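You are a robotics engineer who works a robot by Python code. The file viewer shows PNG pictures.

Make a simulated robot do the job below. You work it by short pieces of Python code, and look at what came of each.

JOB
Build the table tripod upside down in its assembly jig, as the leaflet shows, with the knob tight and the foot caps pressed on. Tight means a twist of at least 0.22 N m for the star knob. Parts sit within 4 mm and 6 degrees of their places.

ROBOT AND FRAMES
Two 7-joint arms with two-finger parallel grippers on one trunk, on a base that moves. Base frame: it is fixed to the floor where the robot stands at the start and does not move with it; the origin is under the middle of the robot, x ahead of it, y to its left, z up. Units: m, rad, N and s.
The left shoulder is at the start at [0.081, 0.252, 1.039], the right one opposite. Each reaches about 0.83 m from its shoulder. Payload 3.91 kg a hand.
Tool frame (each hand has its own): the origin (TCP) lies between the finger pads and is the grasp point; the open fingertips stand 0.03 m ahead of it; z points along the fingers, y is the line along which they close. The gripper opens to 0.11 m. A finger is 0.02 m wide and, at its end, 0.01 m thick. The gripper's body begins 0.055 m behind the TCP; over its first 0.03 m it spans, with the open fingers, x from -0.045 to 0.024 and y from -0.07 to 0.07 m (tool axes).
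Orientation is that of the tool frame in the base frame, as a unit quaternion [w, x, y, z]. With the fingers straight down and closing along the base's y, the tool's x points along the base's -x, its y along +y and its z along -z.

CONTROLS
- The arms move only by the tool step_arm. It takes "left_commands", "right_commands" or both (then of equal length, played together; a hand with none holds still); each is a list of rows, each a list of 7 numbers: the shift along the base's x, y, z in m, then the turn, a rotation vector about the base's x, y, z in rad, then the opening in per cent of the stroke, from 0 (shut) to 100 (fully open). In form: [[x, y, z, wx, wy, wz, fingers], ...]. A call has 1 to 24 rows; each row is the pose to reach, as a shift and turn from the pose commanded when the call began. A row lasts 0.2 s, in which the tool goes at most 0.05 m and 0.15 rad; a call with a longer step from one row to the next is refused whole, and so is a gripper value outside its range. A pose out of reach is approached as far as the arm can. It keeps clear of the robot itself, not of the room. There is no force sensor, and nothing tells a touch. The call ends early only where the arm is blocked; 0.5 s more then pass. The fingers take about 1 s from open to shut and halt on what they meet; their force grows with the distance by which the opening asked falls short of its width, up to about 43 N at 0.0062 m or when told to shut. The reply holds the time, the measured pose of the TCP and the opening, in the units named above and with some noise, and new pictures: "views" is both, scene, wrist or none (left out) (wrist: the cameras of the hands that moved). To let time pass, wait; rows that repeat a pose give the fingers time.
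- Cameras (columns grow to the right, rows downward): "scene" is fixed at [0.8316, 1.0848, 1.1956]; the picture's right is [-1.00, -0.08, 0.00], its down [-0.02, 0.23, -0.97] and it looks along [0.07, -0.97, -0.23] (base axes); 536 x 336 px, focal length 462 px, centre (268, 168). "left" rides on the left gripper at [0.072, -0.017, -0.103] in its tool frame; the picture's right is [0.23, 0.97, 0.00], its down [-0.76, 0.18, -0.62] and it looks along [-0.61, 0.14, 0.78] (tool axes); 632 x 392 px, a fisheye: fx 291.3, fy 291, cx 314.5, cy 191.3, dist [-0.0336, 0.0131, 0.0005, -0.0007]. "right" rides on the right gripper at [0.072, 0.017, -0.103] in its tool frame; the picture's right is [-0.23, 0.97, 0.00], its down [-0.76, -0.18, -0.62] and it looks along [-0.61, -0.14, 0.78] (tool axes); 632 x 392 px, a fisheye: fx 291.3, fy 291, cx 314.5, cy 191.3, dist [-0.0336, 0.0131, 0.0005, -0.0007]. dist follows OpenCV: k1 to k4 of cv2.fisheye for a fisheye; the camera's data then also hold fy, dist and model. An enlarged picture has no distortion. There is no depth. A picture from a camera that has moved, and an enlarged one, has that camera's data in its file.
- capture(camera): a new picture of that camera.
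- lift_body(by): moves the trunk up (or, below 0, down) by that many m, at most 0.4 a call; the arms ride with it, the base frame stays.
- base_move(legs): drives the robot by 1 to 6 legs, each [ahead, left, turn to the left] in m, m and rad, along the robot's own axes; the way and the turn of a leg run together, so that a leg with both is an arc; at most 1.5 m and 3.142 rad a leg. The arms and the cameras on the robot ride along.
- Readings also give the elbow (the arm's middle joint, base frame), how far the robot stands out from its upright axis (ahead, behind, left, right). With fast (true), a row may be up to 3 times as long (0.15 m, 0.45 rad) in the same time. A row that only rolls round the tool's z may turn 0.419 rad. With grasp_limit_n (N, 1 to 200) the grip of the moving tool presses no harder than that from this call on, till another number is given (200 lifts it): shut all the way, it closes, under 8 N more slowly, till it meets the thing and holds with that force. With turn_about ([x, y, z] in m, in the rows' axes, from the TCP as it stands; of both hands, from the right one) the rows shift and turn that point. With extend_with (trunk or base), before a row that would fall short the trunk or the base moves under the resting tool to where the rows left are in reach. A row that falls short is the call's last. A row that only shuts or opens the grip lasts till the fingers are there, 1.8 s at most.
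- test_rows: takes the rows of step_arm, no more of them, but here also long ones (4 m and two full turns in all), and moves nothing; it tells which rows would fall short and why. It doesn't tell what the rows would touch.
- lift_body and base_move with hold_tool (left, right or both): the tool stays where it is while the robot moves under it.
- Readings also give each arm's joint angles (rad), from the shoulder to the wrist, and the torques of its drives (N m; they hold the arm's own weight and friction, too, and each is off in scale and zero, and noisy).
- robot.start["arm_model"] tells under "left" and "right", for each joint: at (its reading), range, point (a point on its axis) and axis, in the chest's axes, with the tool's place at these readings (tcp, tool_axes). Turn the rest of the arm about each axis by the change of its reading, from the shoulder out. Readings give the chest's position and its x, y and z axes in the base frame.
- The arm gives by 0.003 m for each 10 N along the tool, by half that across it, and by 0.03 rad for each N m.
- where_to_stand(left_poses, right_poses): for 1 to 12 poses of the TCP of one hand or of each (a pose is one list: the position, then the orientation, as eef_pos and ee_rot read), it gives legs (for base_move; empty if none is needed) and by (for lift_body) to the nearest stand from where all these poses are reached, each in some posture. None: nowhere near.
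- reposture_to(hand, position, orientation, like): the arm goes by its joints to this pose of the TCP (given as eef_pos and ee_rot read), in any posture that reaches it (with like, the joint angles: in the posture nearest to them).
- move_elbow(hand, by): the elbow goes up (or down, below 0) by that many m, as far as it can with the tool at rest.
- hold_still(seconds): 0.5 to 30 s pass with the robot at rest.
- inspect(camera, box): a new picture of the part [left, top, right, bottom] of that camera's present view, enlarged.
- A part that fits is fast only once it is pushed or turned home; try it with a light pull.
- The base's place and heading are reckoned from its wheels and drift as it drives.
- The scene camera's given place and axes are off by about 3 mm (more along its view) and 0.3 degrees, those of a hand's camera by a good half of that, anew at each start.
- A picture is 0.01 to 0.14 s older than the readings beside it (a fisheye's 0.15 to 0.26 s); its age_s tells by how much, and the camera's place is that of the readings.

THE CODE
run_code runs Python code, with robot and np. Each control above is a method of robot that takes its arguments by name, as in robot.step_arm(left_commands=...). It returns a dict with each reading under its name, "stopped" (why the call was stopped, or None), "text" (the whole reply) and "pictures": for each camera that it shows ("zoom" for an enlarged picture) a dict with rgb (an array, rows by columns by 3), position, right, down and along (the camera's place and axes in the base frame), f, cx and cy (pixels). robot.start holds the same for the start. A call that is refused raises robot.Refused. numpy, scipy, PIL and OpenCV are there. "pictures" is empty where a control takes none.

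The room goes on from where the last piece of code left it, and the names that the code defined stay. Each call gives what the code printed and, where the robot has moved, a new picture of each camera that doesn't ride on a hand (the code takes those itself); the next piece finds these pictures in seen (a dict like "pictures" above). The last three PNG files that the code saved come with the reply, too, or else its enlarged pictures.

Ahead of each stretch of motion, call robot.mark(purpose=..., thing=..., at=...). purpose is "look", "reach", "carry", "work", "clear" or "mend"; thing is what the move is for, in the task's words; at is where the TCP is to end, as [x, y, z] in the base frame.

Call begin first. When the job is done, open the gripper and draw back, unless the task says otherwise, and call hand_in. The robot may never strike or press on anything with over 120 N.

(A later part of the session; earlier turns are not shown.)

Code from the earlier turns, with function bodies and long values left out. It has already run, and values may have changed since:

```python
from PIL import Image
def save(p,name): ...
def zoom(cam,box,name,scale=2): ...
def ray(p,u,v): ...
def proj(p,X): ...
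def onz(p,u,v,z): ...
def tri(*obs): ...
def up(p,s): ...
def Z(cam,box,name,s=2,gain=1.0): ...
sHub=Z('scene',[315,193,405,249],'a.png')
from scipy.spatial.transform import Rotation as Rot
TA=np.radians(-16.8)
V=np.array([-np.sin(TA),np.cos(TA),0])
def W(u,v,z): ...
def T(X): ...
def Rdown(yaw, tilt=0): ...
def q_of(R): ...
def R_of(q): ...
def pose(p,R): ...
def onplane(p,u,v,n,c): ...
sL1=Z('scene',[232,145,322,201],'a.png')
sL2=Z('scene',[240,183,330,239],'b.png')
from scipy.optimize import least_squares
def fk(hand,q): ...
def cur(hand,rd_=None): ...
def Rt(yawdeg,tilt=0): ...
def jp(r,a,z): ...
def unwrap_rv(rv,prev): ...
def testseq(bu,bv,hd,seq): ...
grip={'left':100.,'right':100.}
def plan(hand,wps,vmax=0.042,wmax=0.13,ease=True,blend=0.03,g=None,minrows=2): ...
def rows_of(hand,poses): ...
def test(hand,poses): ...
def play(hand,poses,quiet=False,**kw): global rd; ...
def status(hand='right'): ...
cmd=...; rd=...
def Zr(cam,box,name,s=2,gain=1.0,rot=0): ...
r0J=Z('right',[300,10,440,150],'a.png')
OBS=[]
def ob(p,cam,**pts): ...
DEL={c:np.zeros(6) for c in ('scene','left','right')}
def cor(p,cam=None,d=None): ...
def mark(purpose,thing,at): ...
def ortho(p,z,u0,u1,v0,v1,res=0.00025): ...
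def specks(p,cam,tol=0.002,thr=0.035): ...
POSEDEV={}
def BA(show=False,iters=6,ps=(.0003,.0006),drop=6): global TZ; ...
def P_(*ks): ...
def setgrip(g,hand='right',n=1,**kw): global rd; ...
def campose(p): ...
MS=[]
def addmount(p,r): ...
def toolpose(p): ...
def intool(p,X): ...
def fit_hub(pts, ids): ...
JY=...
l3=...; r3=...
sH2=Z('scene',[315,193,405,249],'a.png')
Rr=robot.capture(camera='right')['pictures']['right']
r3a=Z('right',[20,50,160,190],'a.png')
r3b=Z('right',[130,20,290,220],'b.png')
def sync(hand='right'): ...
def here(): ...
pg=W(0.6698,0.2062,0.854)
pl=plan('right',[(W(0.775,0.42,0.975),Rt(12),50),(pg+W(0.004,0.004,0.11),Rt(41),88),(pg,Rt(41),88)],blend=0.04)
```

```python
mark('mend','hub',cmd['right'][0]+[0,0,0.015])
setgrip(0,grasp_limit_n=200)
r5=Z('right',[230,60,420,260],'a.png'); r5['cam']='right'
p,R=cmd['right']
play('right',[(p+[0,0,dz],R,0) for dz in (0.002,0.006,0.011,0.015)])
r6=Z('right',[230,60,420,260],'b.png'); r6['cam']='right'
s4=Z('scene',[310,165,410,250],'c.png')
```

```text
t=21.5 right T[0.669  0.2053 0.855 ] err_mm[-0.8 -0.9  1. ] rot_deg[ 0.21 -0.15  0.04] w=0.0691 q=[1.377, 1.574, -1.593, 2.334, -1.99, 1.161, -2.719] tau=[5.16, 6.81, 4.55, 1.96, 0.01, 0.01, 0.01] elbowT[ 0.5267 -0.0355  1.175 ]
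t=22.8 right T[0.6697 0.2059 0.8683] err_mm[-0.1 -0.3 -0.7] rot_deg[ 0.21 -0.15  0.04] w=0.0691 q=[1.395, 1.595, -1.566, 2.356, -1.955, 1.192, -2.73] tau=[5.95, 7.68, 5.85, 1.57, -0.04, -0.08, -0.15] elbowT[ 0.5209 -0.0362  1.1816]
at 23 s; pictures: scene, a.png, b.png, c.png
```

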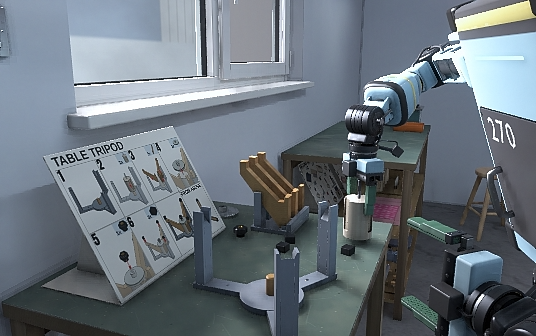

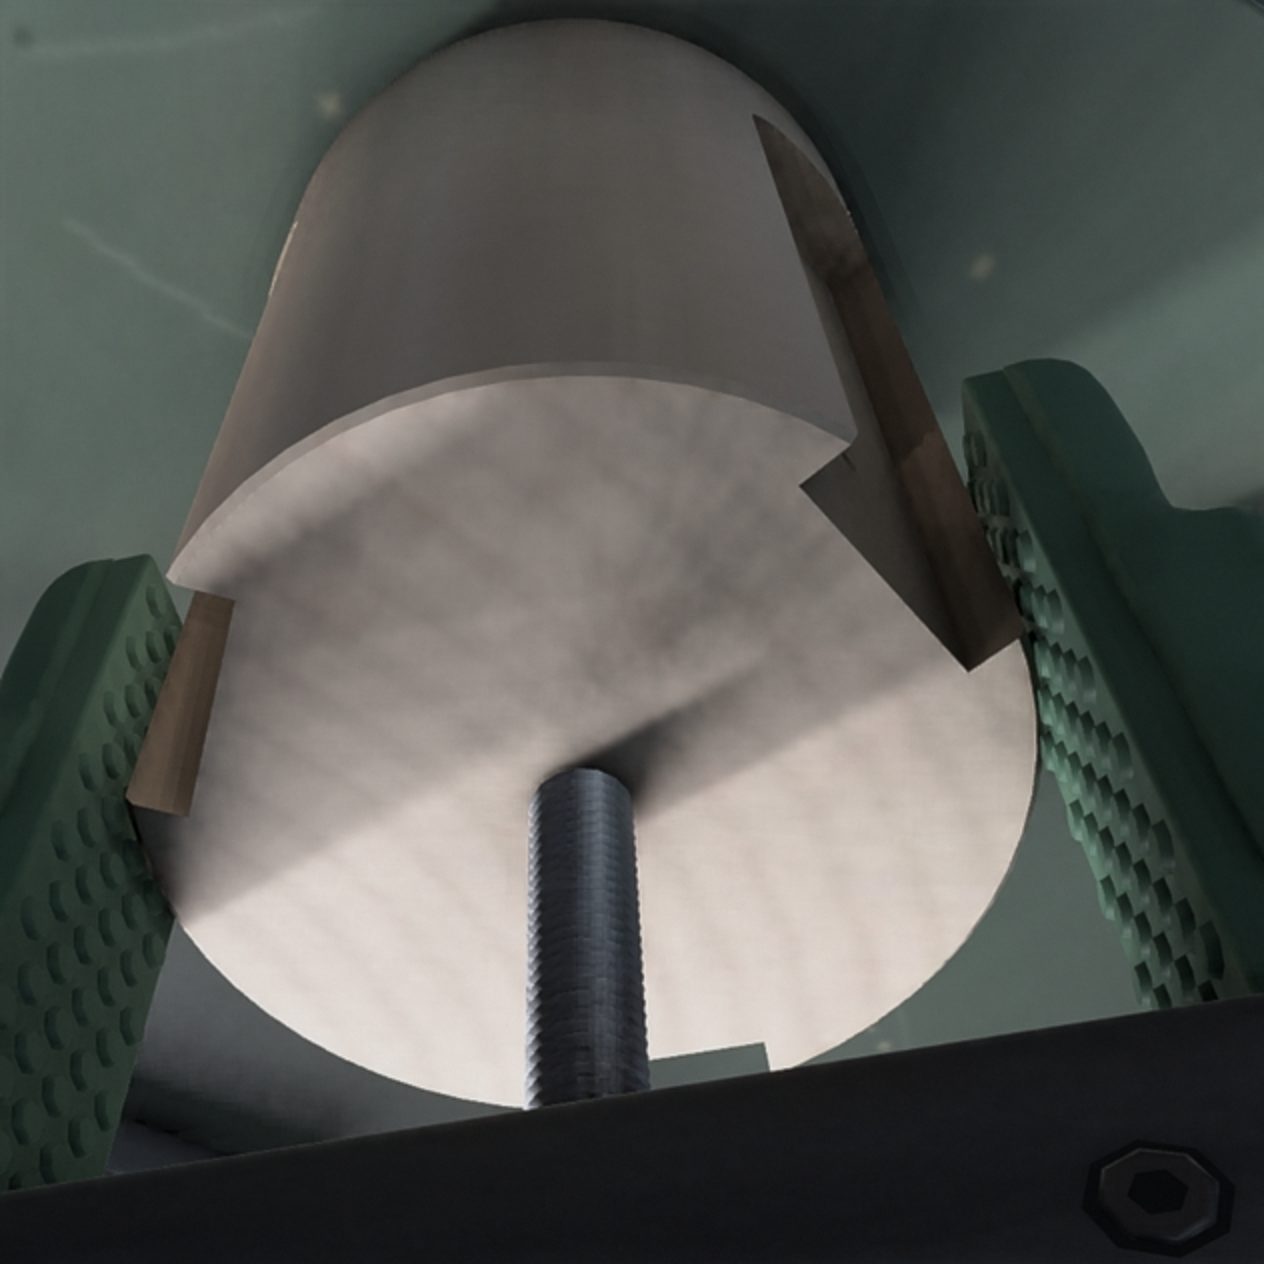

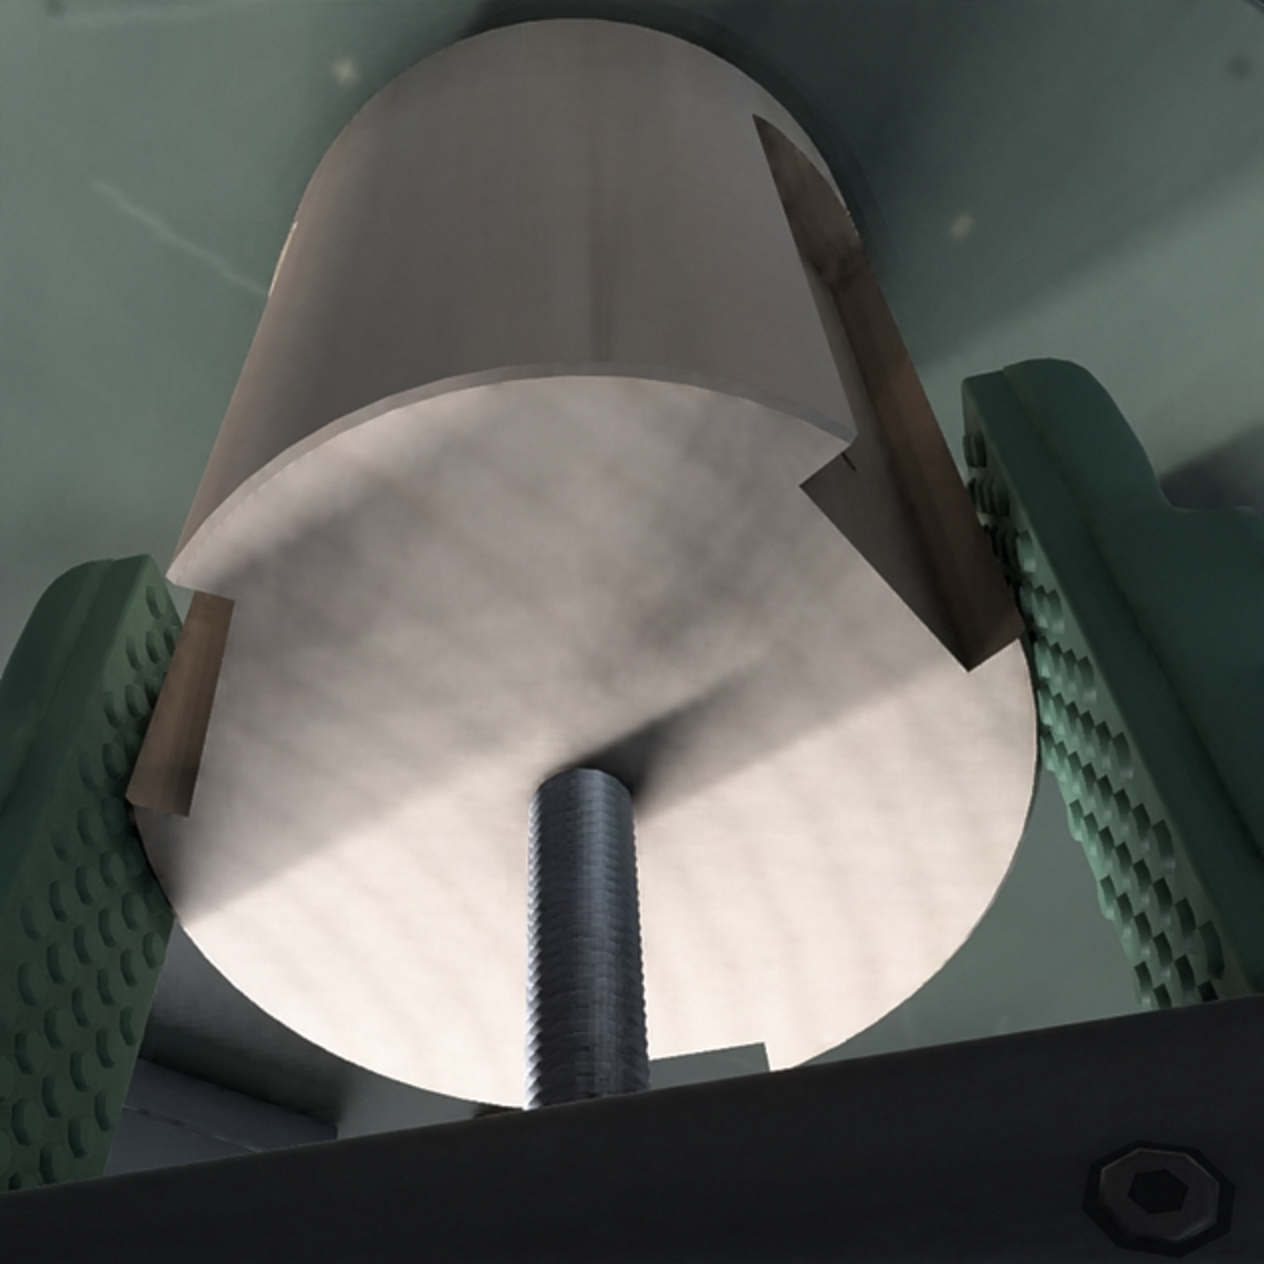

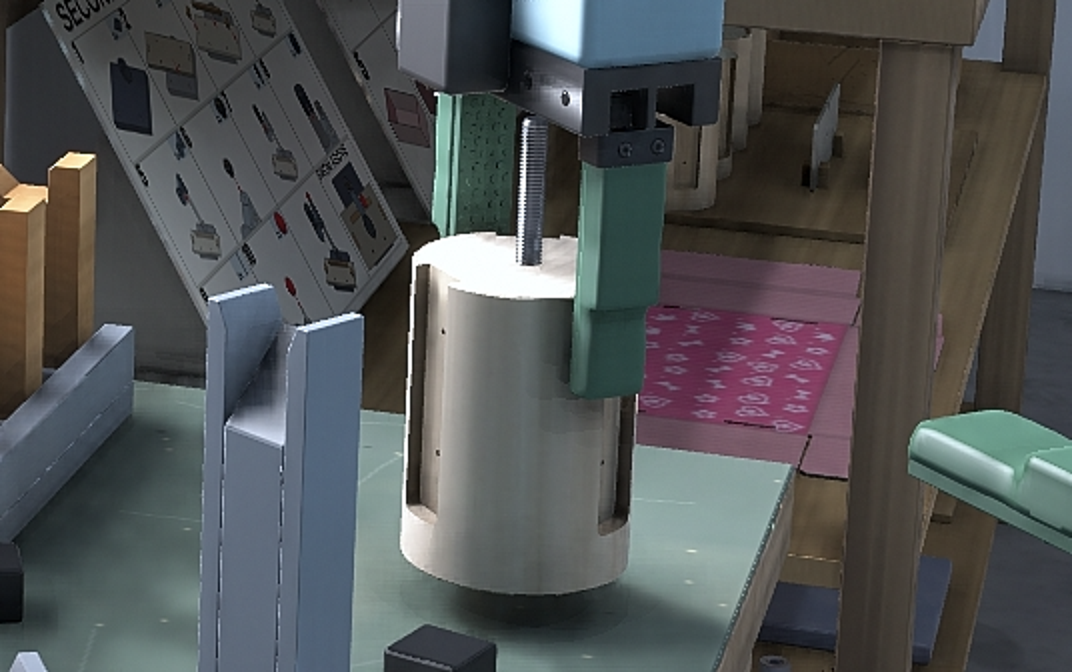

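```python
def corp(p):
    k=tuple(p['position']); return cor(p,d=DEL[p['cam']]+POSEDEV.get(k,np.zeros(6)))
def fit_hub3(p,pix,ids,x0):
    pc=cor(p)
    def f(x):
        r=[]
        for uv,(k,s) in zip(pix,ids):
            a=x[2]+k*2*np.pi/3; e=np.array([np.cos(a),np.sin(a)]); n=np.array([-e[1],e[0]])
            q=x[:2]+e*HR+n*s*HW; r+=list(proj(pc,W(q[0],q[1],x[3]))-uv)
        return np.array(r)
    s=least_squares(f,x0,x_scale=[1e-3,1e-3,1e-2,1e-3]); return s.x,np.abs(s.fun).max()
hc_=P_('h1of','h1on','h2on','h2of','h3oa','h3ob')
print('slot',np.linalg.norm(P_('h1if')-P_('h1in')),np.linalg.norm(P_('h2if')-P_('h2in')),[np.linalg.norm((P_(a,b)-hc_)[:2]) for a,b in (('h1if','h1in'),('h2if','h2in'))])
HR,HW=0.0289,0.01
ids=[(1,1),(1,-1),(2,-1),(2,1),(0,1)]
x,e=fit_hub3(r6,[(800,486),(968,671),(234,600),(189,816),(764,1043)],ids,[0.67,0.207,0.72,0.87]); print(x,np.degrees(x[2]),e)
t,R=toolpose(r6); hub_t=intool(r6,W(x[0],x[1],x[3])); hubyaw_rel=np.degrees(x[2])-np.degrees((R*Rt(0).inv()).as_rotvec()[2])
print('hub in tool',hub_t,hubyaw_rel,T(t),np.degrees((R*Rt(0).inv()).as_rotvec()))
JC=(P_('A_scr','B_scr','C_scr')[:2]+P_('peg')[:2])/2; print(JC,P_('peg'))
Rg=Rt(JY-hubyaw_rel)
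cmd['right']=(t,R)
ph=W(JC[0],JC[1],P_('peg')[2]+0.007+0.0947)-Rg.apply(hub_t)
pl=plan('right',[(t+W(0.004,0.004,0.04),R),(W(0.78,0.35,0.925),Rt(15)),(W(0.778,0.49,0.925),Rg),(ph+W(0.002,0,0),Rg)],vmax=0.036,blend=0.03)
if 'every row' in test('right',pl):
    mark('carry','hub',ph); play('right',pl)
    r7=Z('right',[230,60,420,260],'r.png'); r7['cam']='right'; addmount(r7,rd)
    l7=Z('left',[325,105,405,195],'l.png'); l7['cam']='left'
    s7=Z('scene',[228,245,318,301],'s.png',gain=1.2); s7['cam']='scene'
```

```text
slot 0.019778200543905958 0.020085821932399047 [np.float64(0.028881621016785514), np.float64(0.02855709823669512)]
[0.6737 0.2093 0.7115 0.869 ] 40.76325126894225 0.9123033044530757
hub in tool [-0.005   0.0014 -0.0004] -0.2384025479869223 [0.6709 0.205  0.8685] [ 0.0979 -0.2976 41.0017]
[0.7657 0.556 ] [0.7654 0.5561 0.81  ]
t=26.1 right T[0.759  0.5563 0.9125] err_mm[-3.7  1.7  1.3] rot_deg[ 0.26 -0.19  0.15] w=0.0691 q=[1.655, 0.452, -1.497, 1.744, -1.824, 1.562, -1.569] tau=[16.0, -0.16, 7.14, 1.64, -0.09, -0.08, 0.03] elbowT[0.7313 0.2485 1.1098]
at 26 s; pictures: scene, r.png, l.png, s.png
```

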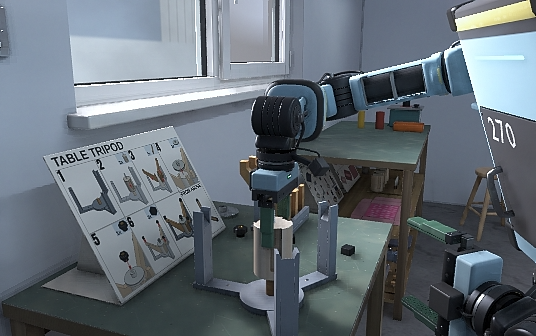

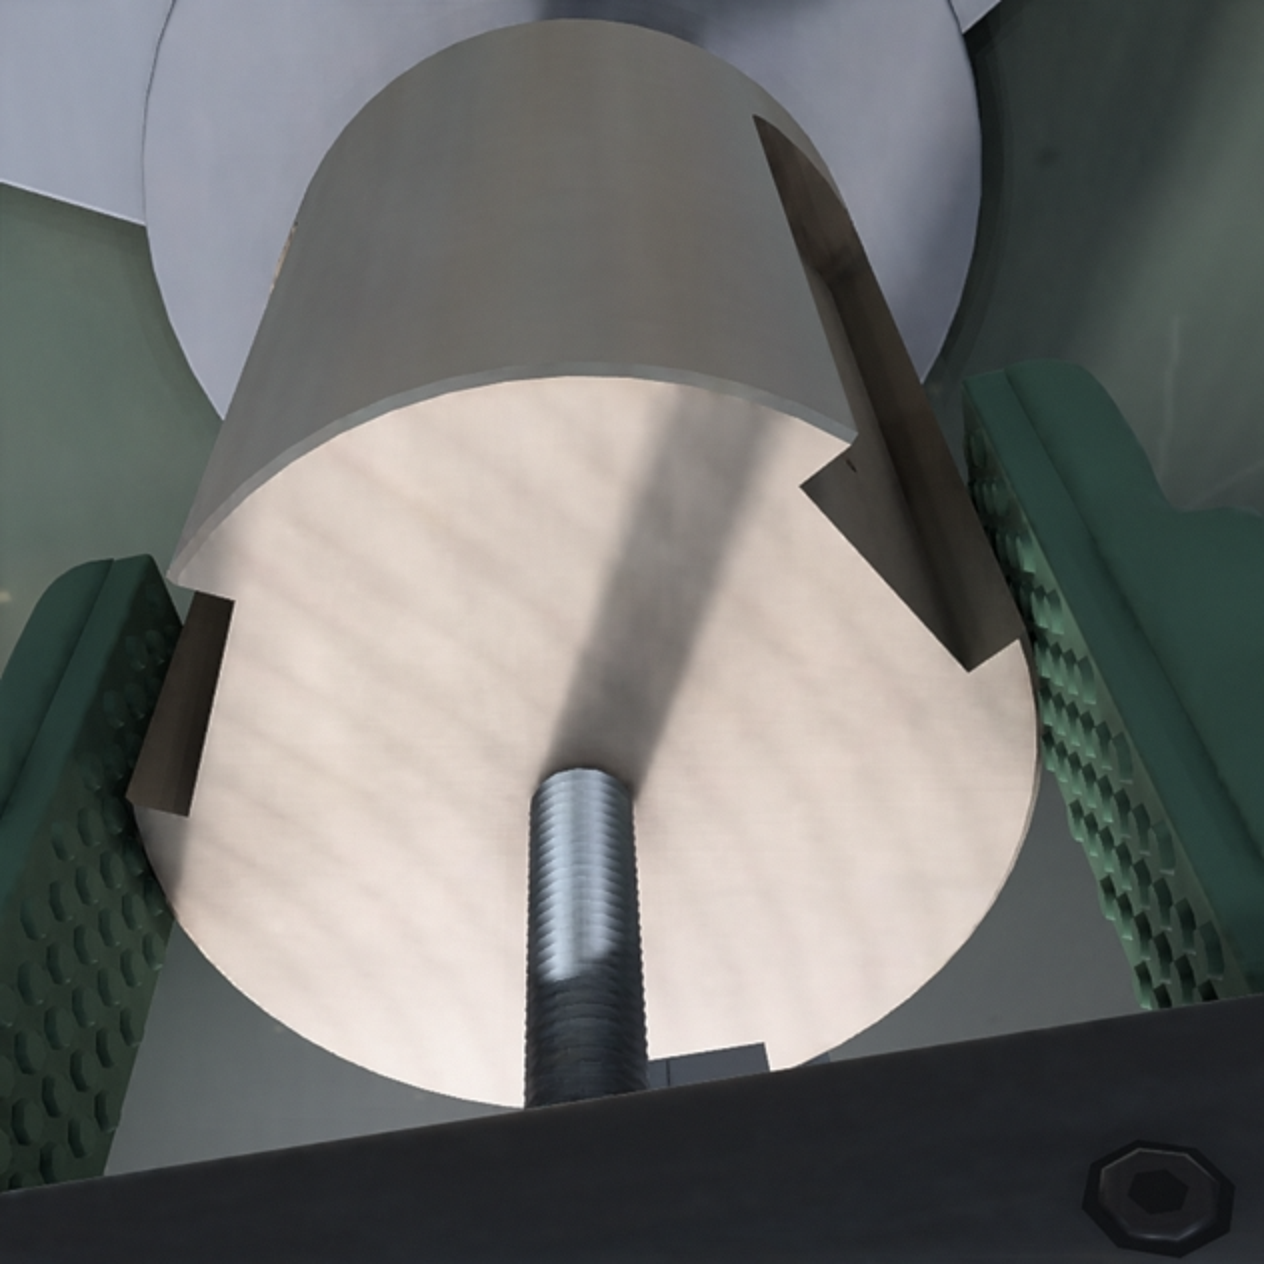

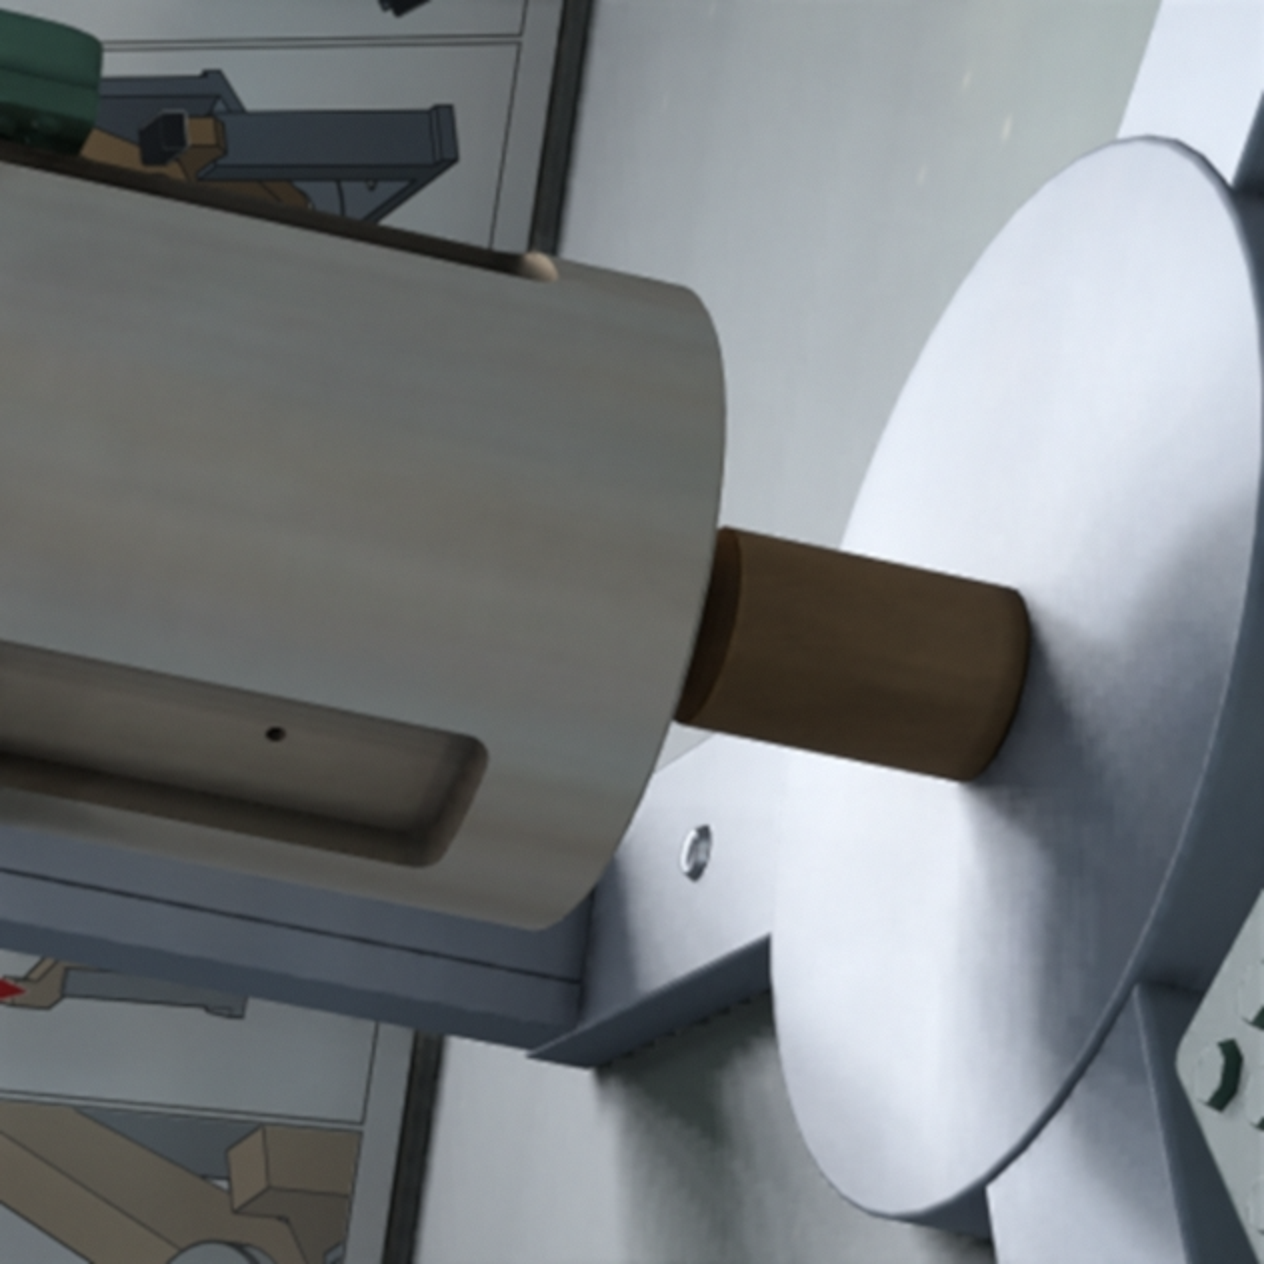

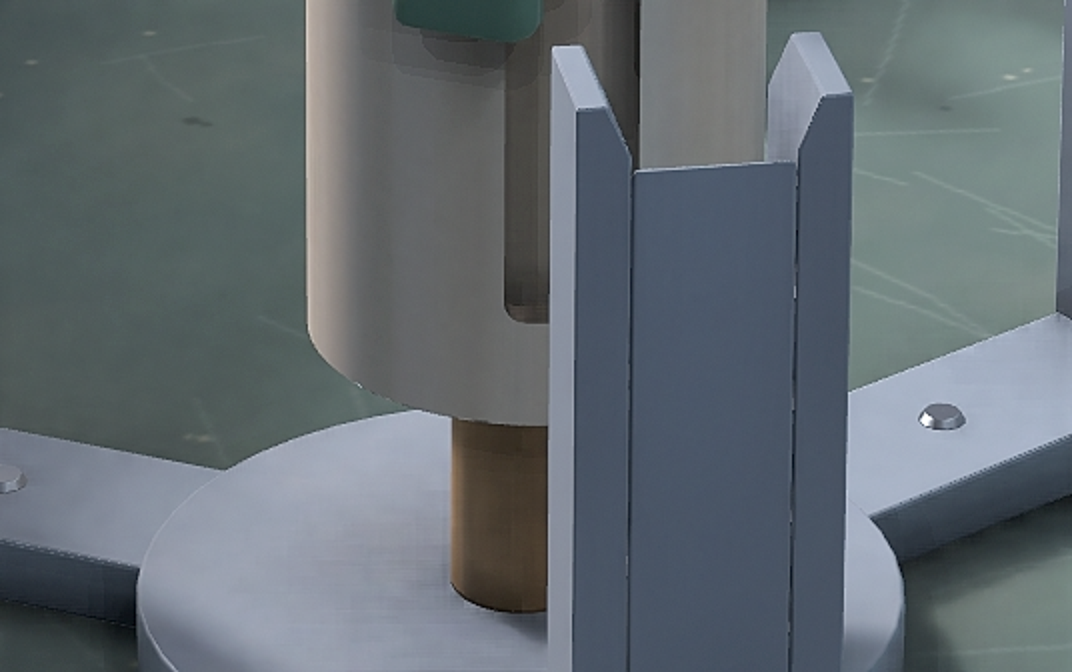

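```python
def az(p,u,v):
    o,d=ray(cor(p),u,v); d=T(d); return T(o)[:2],np.arctan2(d[1],d[0])
def axis_line(p,a,b):
    o,a1=az(p,*a); _,a2=az(p,*b); return o,(a1+a2)/2,abs(a1-a2)/2
def isect(l1,l2):
    A=[];b=[]
    for o,a,_ in (l1,l2): n=np.array([-np.sin(a),np.cos(a)]); A.append(n); b.append(n@o)
    X=np.linalg.solve(A,b); return X,[np.linalg.norm(X-l[0])*np.sin(l[2]) for l in (l1,l2)]
hubX=isect(axis_line(l7,(640,277),(480,921)),axis_line(s7,(307,250),(764,140)))
pegX=isect(axis_line(l7,(870,558),(820,750)),axis_line(s7,(137,605),(905,600)))
print(hubX,pegX,(pegX[0]-hubX[0])*1e3)
x,e=fit_hub3(r7,[(800,486),(968,671),(234,600),(189,816),(764,1043)],ids,[0.765,0.556,0,0.91]); print(x,np.degrees(x[2]),e)
print(T(toolpose(r7)[0]), 'slot bottom', T(onplane(cor(l7),470,800,np.array([np.cos(TA+np.radians(119.6)),np.sin(TA+np.radians(119.6)),0]),W(*hubX[0],0)@np.array([np.cos(TA+np.radians(119.6)),np.sin(TA+np.radians(119.6)),0])+0.035)))
```

```text
(array([0.763 , 0.5582]), [np.float64(0.03488913764523352), np.float64(0.03495043851360006)]) (array([0.7657, 0.5562]), [np.float64(0.010654049041460027), np.float64(0.060027891901417836)]) [ 2.7006 -2.001 ]
[ 0.7656  0.5573 -0.004   0.9125] -0.22971900207326007 0.8947402002445415
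[0.7603 0.556  0.9122] slot bottom [0.7431 0.5872 0.8363]
at 26 s; pictures: none, as the robot has not moved
```

```python
def nudge(du,dv,dz,n=3,dR=None,g=None,first=None):
    p,R=cmd['right']; d=W(du,dv,dz); g=grip['right'] if g is None else g; out=[]
    for k in range(1,n+1):
        f=k/n; fl=min(1,k/first) if first else f
        out.append((p+np.array([d[0]*fl,d[1]*fl,d[2]*f]),(Rot.from_rotvec(np.array(dR)*fl)*R if dR is not None else R),g))
    return play('right',out)
mark('carry','hub',W(0.7615,0.5545,0.868))
nudge(0.0025,-0.0019,-0.006,n=3,first=2)
l8=Z('left',[325,105,405,195],'l.png'); l8['cam']='left'
s8=Z('scene',[228,245,318,301],'s.png',gain=1.2); s8['cam']='scene'
print(T(here()[0]))
```

```text
t=26.9 right T[0.7643 0.5541 0.9053] err_mm[-0.9  1.4  0.1] rot_deg[ 0.26 -0.19  0.15] w=0.0691 q=[1.646, 0.459, -1.503, 1.735, -1.833, 1.55, -1.583] tau=[15.98, -0.77, 7.32, 1.83, -0.17, -0.16, -0.01] elbowT[0.7297 0.2463 1.1086]
[0.7639 0.5538 0.9055]
at 27 s; pictures: scene, l.png, s.png
```

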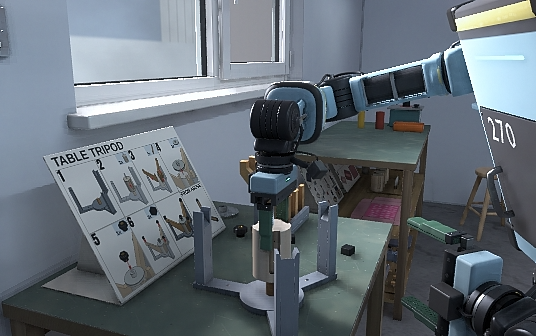

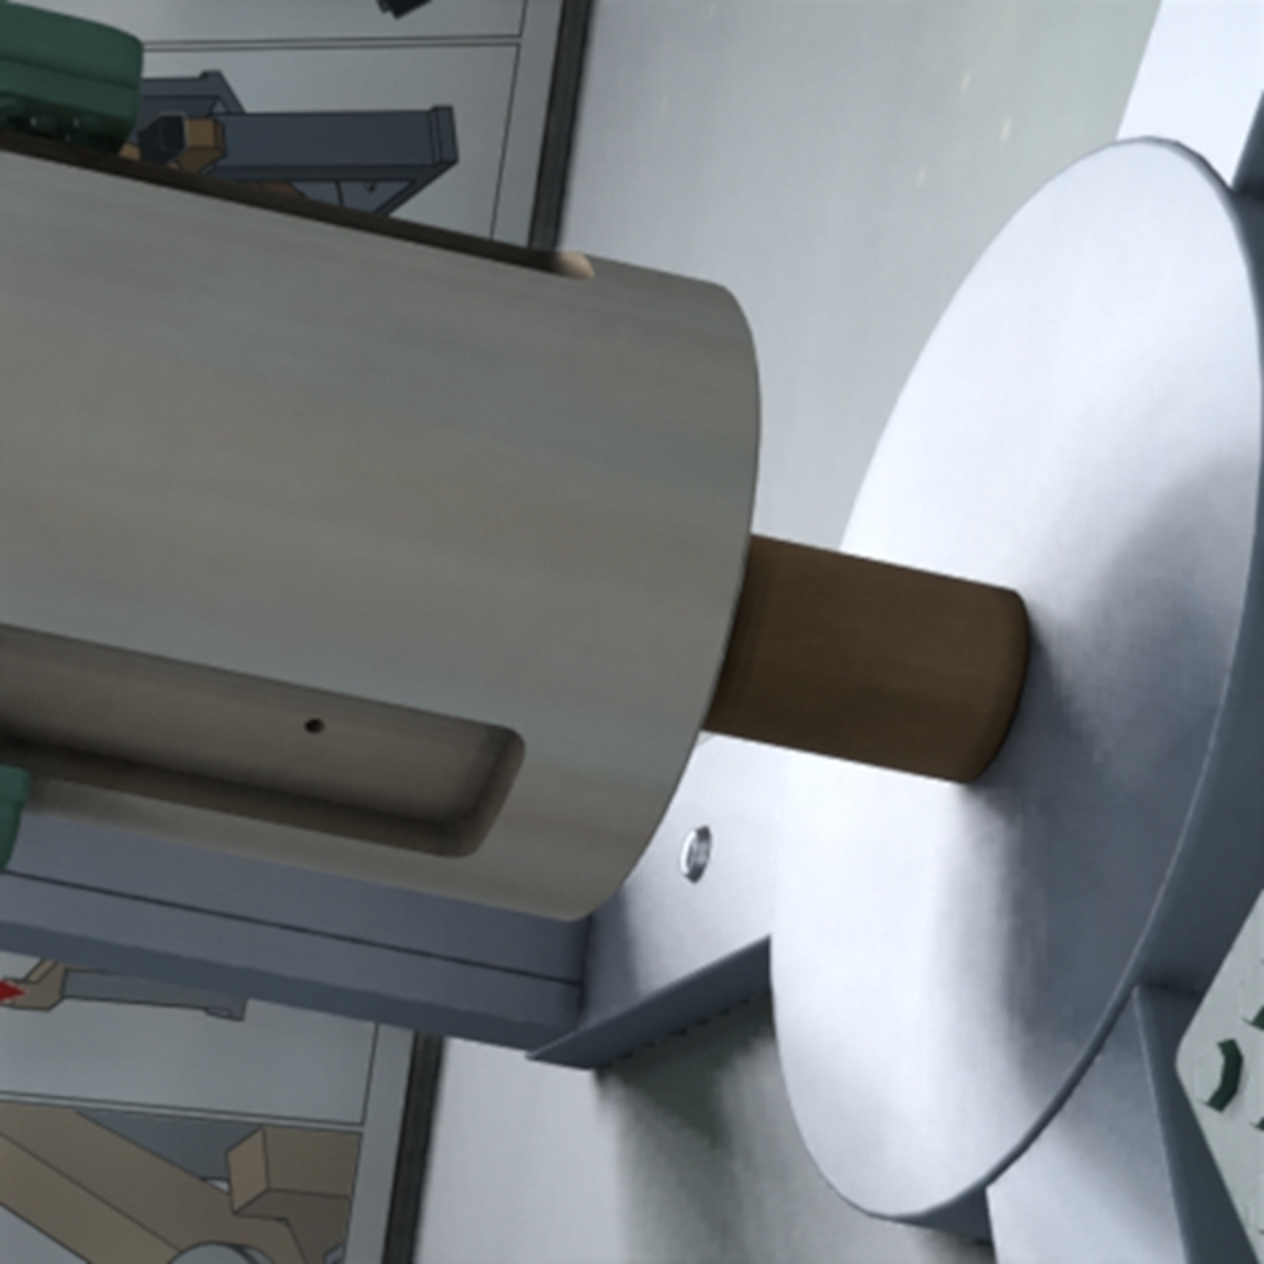

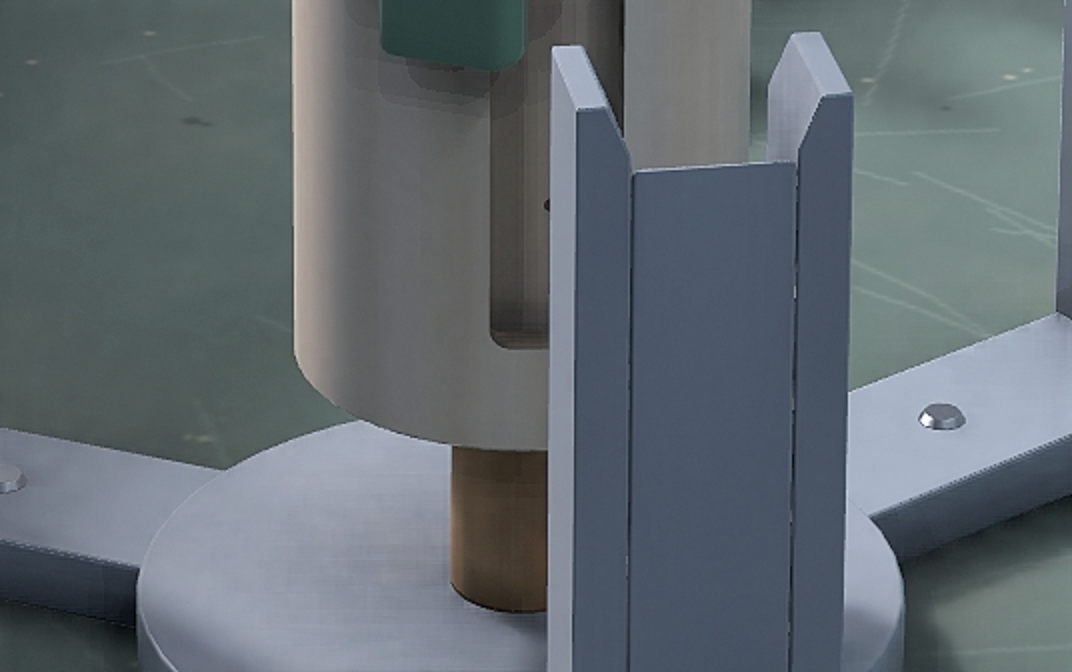

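```python
hubX=isect(axis_line(l8,(680,276),(520,913)),axis_line(s8,(294,250),(749,140)))
pegX=isect(axis_line(l8,(870,560),(820,752)),axis_line(s8,(137,605),(905,600)))
print((pegX[0]-hubX[0])*1e3)
p,R=cmd['right']; d=(pegX[0]-hubX[0])
if np.linalg.norm(d)<0.001:
    play('right',[(p+[0,0,-dz],R,0) for dz in (0.003,0.007,0.012,0.019,0.026,0.032,0.036,0.038)])
    print(T(here()[0]))
    l9=Z('left',[325,105,425,205],'l.png'); l9['cam']='left'
    s9=Z('scene',[228,250,318,306],'s.png',gain=1.2); s9['cam']='scene'
    r9=Z('right',[230,60,420,260],'r.png'); r9['cam']='right'
```

```text
[-0.6561  0.8212]
at 27 s; pictures: none, as the robot has not moved
```

```python
p,R=cmd['right']; dd=W(-0.0004,0.0005,0)
play('right',[(p+dd+[0,0,-dz],R,0) for dz in (0.003,0.007,0.012,0.019,0.026,0.032,0.036,0.038)])
print(T(here()[0]))
l9=Z('left',[325,105,425,205],'l.png'); l9['cam']='left'
s9=Z('scene',[228,250,318,306],'s.png',gain=1.2); s9['cam']='scene'
r9=Z('right',[230,60,420,260],'r.png'); r9['cam']='right'
```

```text
t=28.8 right T[0.7627 0.5547 0.8675] err_mm[-2.1  1.5  0.3] rot_deg[ 0.26 -0.19  0.26] w=0.0691 q=[1.592, 0.447, -1.539, 1.691, -1.89, 1.491, -1.6] tau=[15.74, -0.28, 7.13, 2.32, -0.11, -0.12, -0.05] elbowT[0.7268 0.2499 1.0899]
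[0.7624 0.5542 0.8696]
at 29 s; pictures: scene, l.png, s.png, r.png
```

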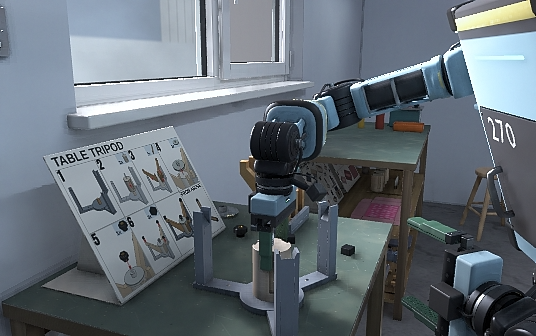

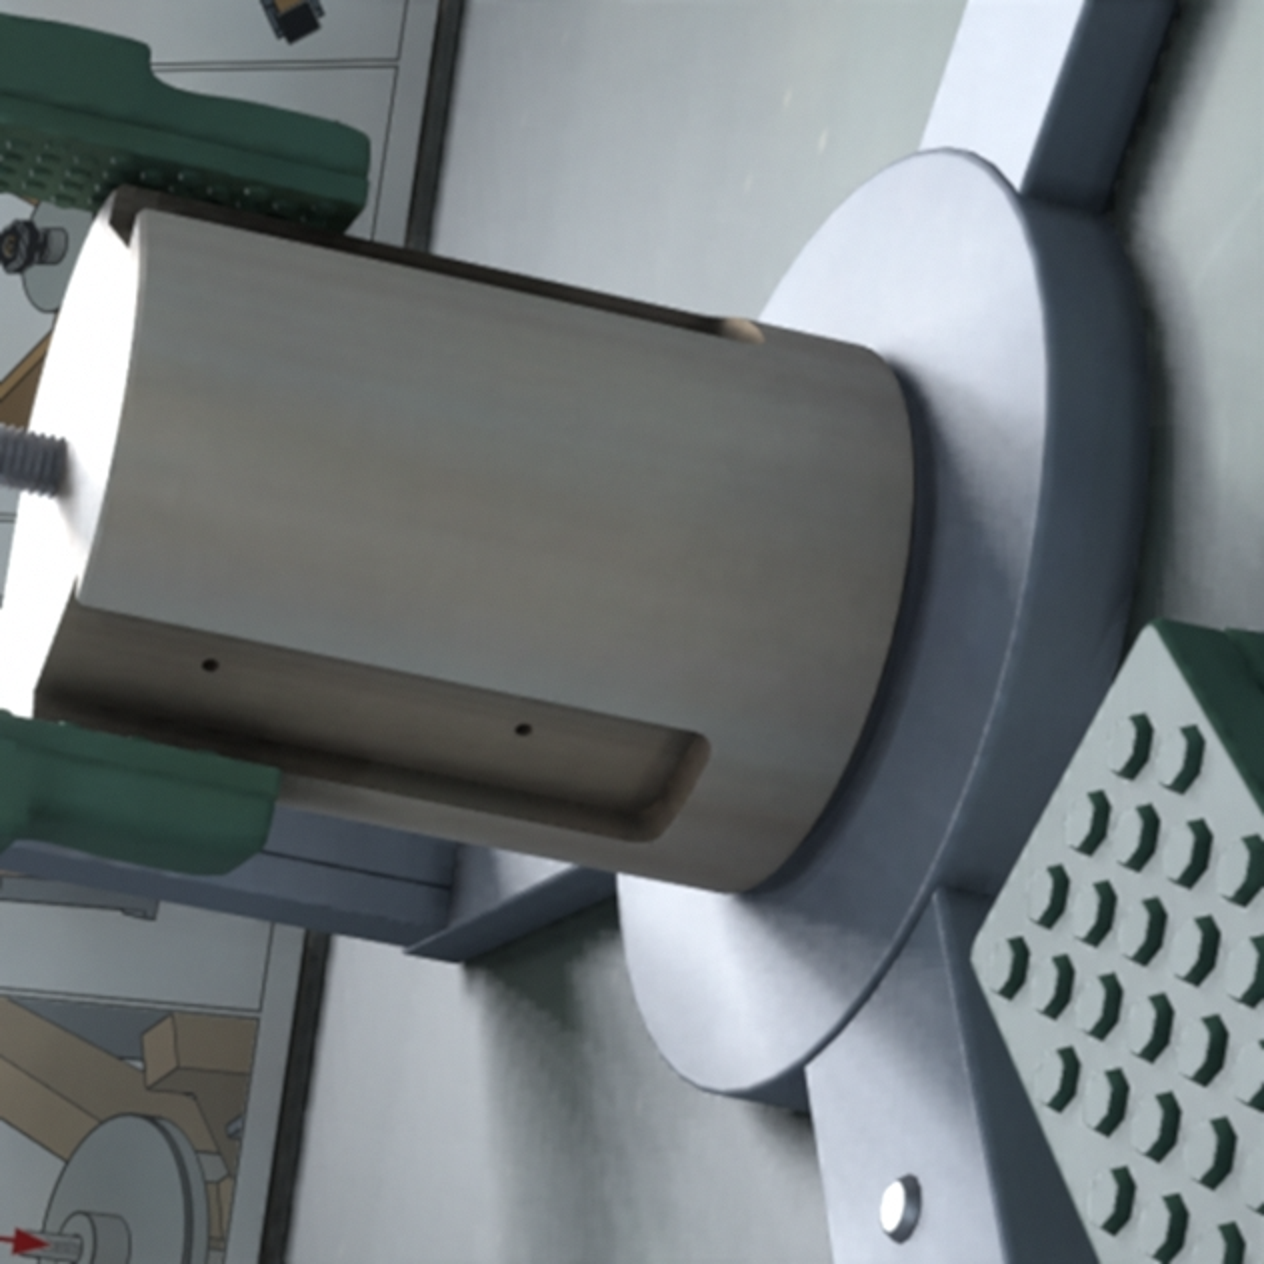

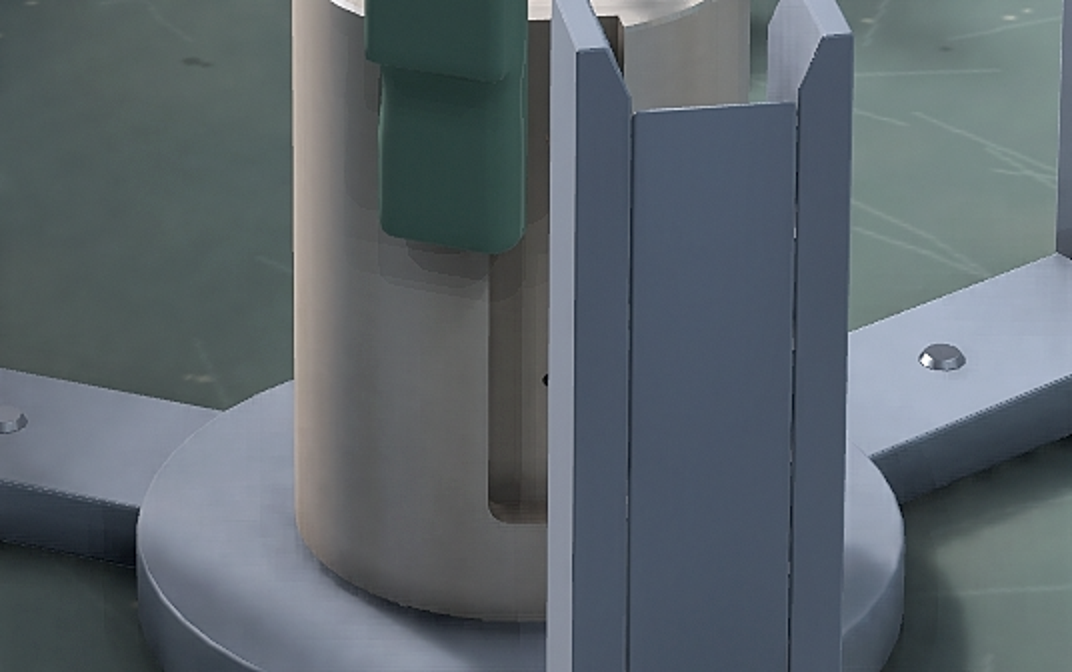

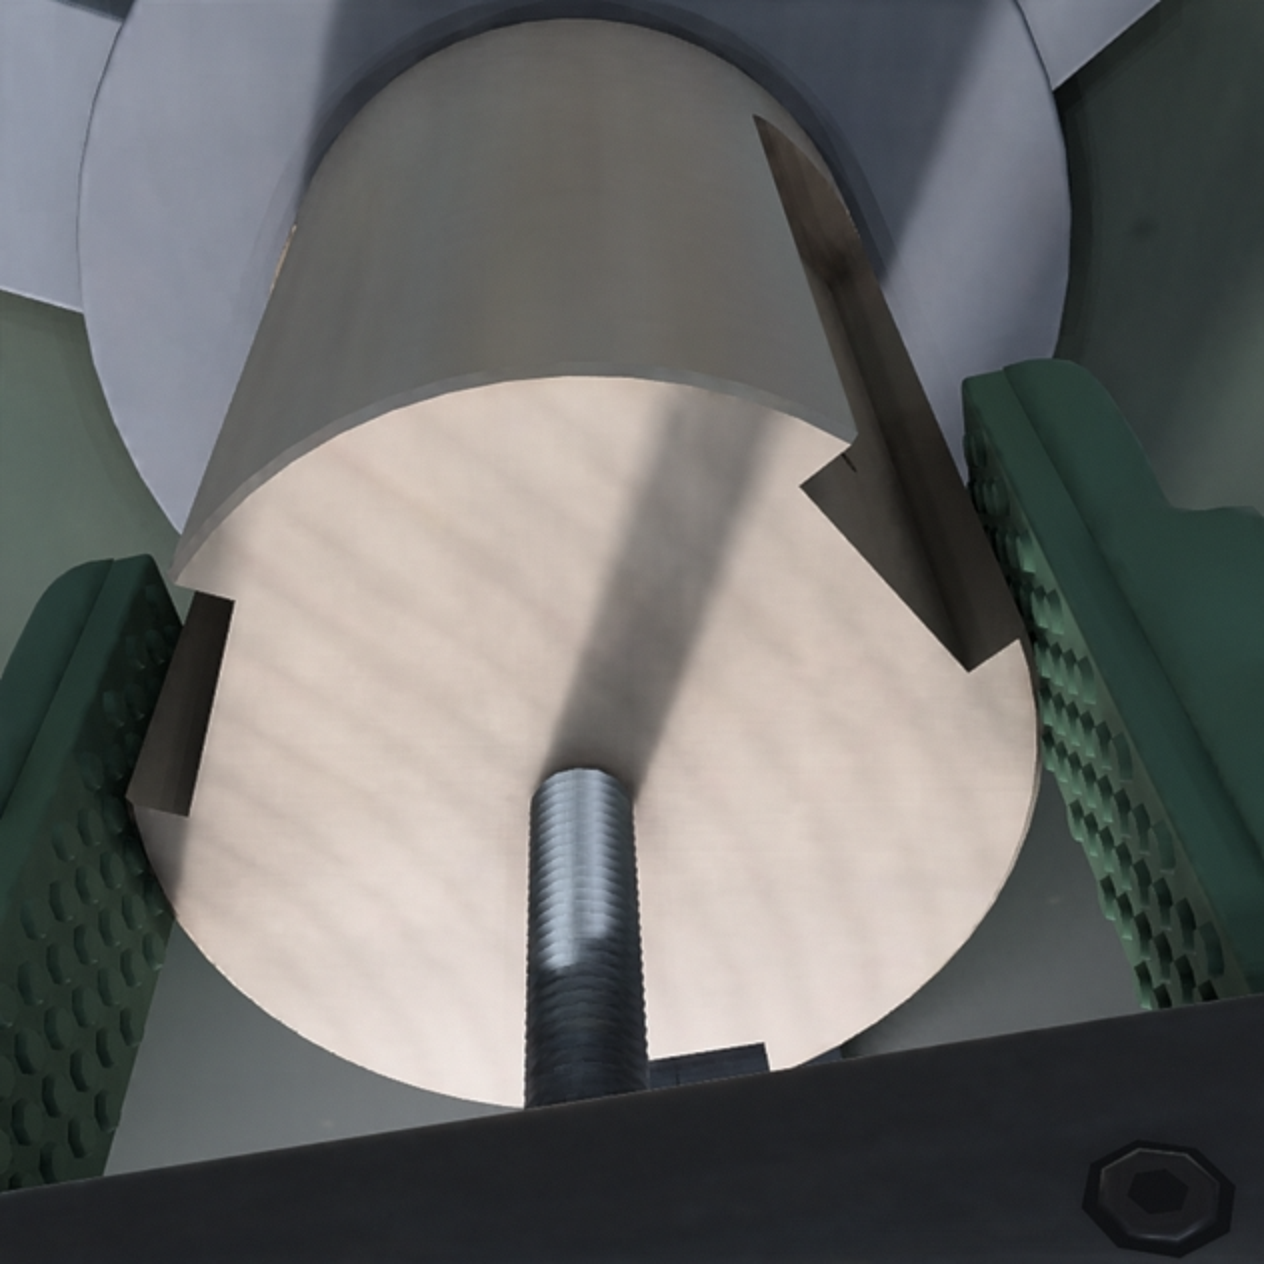

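```python
def oncyl(p,u,v,c,r):
    o,d=ray(cor(p),u,v); o=T(o); d=T(d); oc=o[:2]-c; a=d[:2]@d[:2]; b=oc@d[:2]; cc=oc@oc-r*r
    s=(-b-np.sqrt(b*b-a*cc))/a; return o+s*d
print('hub rim',[oncyl(l9,u,v,JC,0.035) for u,v in ((913,480),(893,660))],'plate rim',[oncyl(l9,u,v,JC,0.060) for u,v in ((1046,420),(1016,620))])
print('hub rim S',oncyl(s9,450,615,JC,0.035),'plate',oncyl(s9,200,631,JC,0.06))
for uv in ((210,665),(523,730)):
    X=oncyl(l9,*uv,JC,0.0288); print('hole',X,np.degrees(np.arctan2(X[1]-JC[1],X[0]-JC[0])))
print('slot floor z',oncyl(l9,700,775,JC,0.0335))
x,e=fit_hub3(r9,[(800,486),(968,671),(234,600),(189,816),(764,1043)],ids,[0.765,0.556,0,0.87]); print(x,np.degrees(x[2]),e)
print(JY,np.mean([np.degrees(np.arctan2(*(P_(k+'_IL',k+'_IR',k+'_OL',k+'_OR')[:2]-P_(*[a+b for a in 'ABC' for b in ('_IL','_IR','_OL','_OR')])[:2])[::-1]))-a for k,a in (('A',0),('B',-120),('C',120))]))
for k in ('L1_rR','L1_rL','L2_rR','L2_rL','L3_rR','L3_rL','L2_IR','L2_IL','L2_OL','L2_OR','L3_IR','L3_IL','L3_OL','L3_OR','A_IL','A_IR','A_OL','A_OR'): print(k,P_(k))
vL=P_('L1_rL')[1]
for n,(p,u,v) in dict(lugtop=(sL2,576,178),lugtop2=(sL2,533,176),lugch=(sL2,525,183),notch=(sL2,525,234),slope0=(sL2,454,223),slope1=(sL1,169,289),footI=(sL1,168,205),footO=(sL1,89,198),footOb=(sL1,92,345),under=(sL1,259,566),under2=(sL2,262,256),bot=(sL2,472,538)).items():
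    X=T(onplane(cor(p,'scene'),u,v,V,vL)); print(n,X,(X-P_('L1_rL'))*1e3)
for n,(p,u,v) in dict(rackpostO=(sL2,165,117),rackpostI=(sL2,252,124)).items(): print(n,T(onplane(cor(p,'scene'),u,v,V,vL+0.007)))
```

```text
hub rim [array([0.7315, 0.5483, 0.7774]), array([0.7334, 0.5695, 0.7764])] plate rim [array([0.7061, 0.5488, 0.7745]), array([0.7076, 0.5711, 0.7746])]
hub rim S [0.7639 0.5909 0.7758] plate [0.7982 0.6064 0.7742]
hole [0.7512 0.5809 0.8523] 120.02238246119984
hole [0.7515 0.5811 0.8134] 119.50677571629093
slot floor z [0.7467 0.5836 0.7927]
[ 0.7675  0.5554 -0.0036  0.8703] -0.2037050055394844 0.931707603421728
-0.3851013798390714 -0.34434526624572687
L1_rR [0.8444 0.2137 0.8587]
L1_rL [0.8446 0.2321 0.8589]
L2_rR [0.8444 0.1554 0.8586]
L2_rL [0.8444 0.174  0.8584]
L3_rR [0.8437 0.0977 0.8591]
L3_rL [0.8434 0.1169 0.8592]
L2_IR [0.9603 0.1552 0.9415]
L2_IL [0.9598 0.1742 0.9414]
L2_OL [0.9789 0.1729 0.9411]
L2_OR [0.9795 0.1536 0.9411]
L3_IR [0.96   0.0969 0.9415]
L3_IL [0.9598 0.1156 0.9414]
L3_OL [0.9783 0.1151 0.9413]
L3_OR [0.9789 0.0956 0.9413]
A_IL [0.8991 0.572  0.9207]
A_IR [0.8994 0.5375 0.9204]
A_OL [0.919  0.5721 0.9202]
A_OR [0.9194 0.5375 0.92  ]
lugtop [0.8447 0.2321 0.859 ] [0.0704 0.     0.1432]
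lugtop2 [0.8543 0.2321 0.8584] [ 9.695   0.     -0.5117]
lugch [0.8561 0.2321 0.8566] [11.4726  0.     -2.2657]
notch [0.856  0.2321 0.8453] [ 11.3374   0.     -13.5825]
slope0 [0.872  0.2321 0.8459] [ 27.4314   0.     -13.0219]
slope1 [0.9603 0.2321 0.923 ] [115.6591   0.      64.0706]
footI [0.9604 0.2321 0.9416] [115.7395   0.      82.6794]
footO [0.9791 0.2321 0.9416] [134.4535   0.      82.6615]
footOb [0.9787 0.2321 0.9088] [134.1304   0.      49.853 ]
under [0.9394 0.2321 0.8629] [94.7682  0.      4.0034]
under2 [0.9163 0.2321 0.8332] [ 71.723    0.     -25.7144]
bot [0.8673 0.2321 0.7751] [ 22.6569   0.     -83.7856]
rackpostO [0.9361 0.2391 0.8644]
rackpostI [0.9158 0.2391 0.865 ]
at 29 s; pictures: none, as the robot has not moved
```

```python
print('mount',np.mean([m[0] for m in MS],0),len(MS))
hub_t=intool(r9,W(x[0],x[1],x[3])); print(hub_t); GY=hub_t[1]
p,R=cmd['right']
mark('carry','hub',p+[0,0,-0.0026])
play('right',[(p+[0,0,-0.0015],R,0),(p+[0,0,-0.0026],R,0)])
mark('clear','hub',p+[0,0,0.09])
setgrip(82)
# my command frame vs. measured: mean offset seen so far
cmd['right']=(cmd['right'][0]+W(-0.0012,0.0012,0.0005),cmd['right'][1])
p,R=cmd['right']
def leg_grasp(vc,u0): return W(u0+0.055,vc-GY,0.867)
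pg=leg_grasp(0.2229,0.8445); Rg=Rt(-0.3)
pl=plan('right',[(p+[0,0,0.095],R,82),(W(0.85,0.36,0.975),Rg,45),(pg+[0,0,0.085],Rg,36),(pg,Rg,36)],blend=0.03)
print(len(pl))
if 'every row' in test('right',pl):
    mark('reach','first leg',pg); play('right',pl)
    rA0=Z('right',[220,20,440,260],'r.png'); rA0['cam']='right'; addmount(rA0,rd); print(T(toolpose(rA0)[0]))
    sA0=Z('scene',[228,150,328,240],'s.png',gain=1.2); sA0['cam']='scene'
    lA0=Z('left',[290,100,425,205],'l.png'); lA0['cam']='left'
```

```text
mount [ 0.0725  0.0178 -0.1035] 7
[-0.0052  0.0012 -0.0007]
t=29.4 right T[0.7631 0.5547 0.8663] err_mm[-1.7  1.5  1.7] rot_deg[ 0.28 -0.31  0.26] w=0.0691 q=[1.59, 0.445, -1.539, 1.688, -1.892, 1.489, -1.6] tau=[14.93, -0.98, 6.14, 1.34, -0.2, -0.08, -0.04] elbowT[0.7251 0.2512 1.0898]
t=30.0 right T[0.7636 0.5551 0.8658] err_mm[-1.1  1.9  1.2] rot_deg[-0.15  0.21  0.15] w=0.0902 q=[1.588, 0.44, -1.541, 1.677, -1.887, 1.491, -1.607] tau=[15.12, -0.01, 7.05, 1.48, -0.07, -0.2, 0.05] elbowT[0.7249 0.2524 1.0896]
15
t=33.6 right T[0.8983 0.2226 0.8677] err_mm[-1.2  0.9  0.7] rot_deg[ 0.24 -0.08 -0.15] w=0.0402 q=[1.553, 1.098, -1.452, 1.492, -1.721, 1.339, -2.443] tau=[12.29, 5.46, 6.33, 1.28, -0.11, -0.11, 0.03] elbowT[0.6478 0.0509 1.1321]
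[0.8984 0.2207 0.8661]
at 34 s; pictures: scene, r.png, s.png, l.png
```

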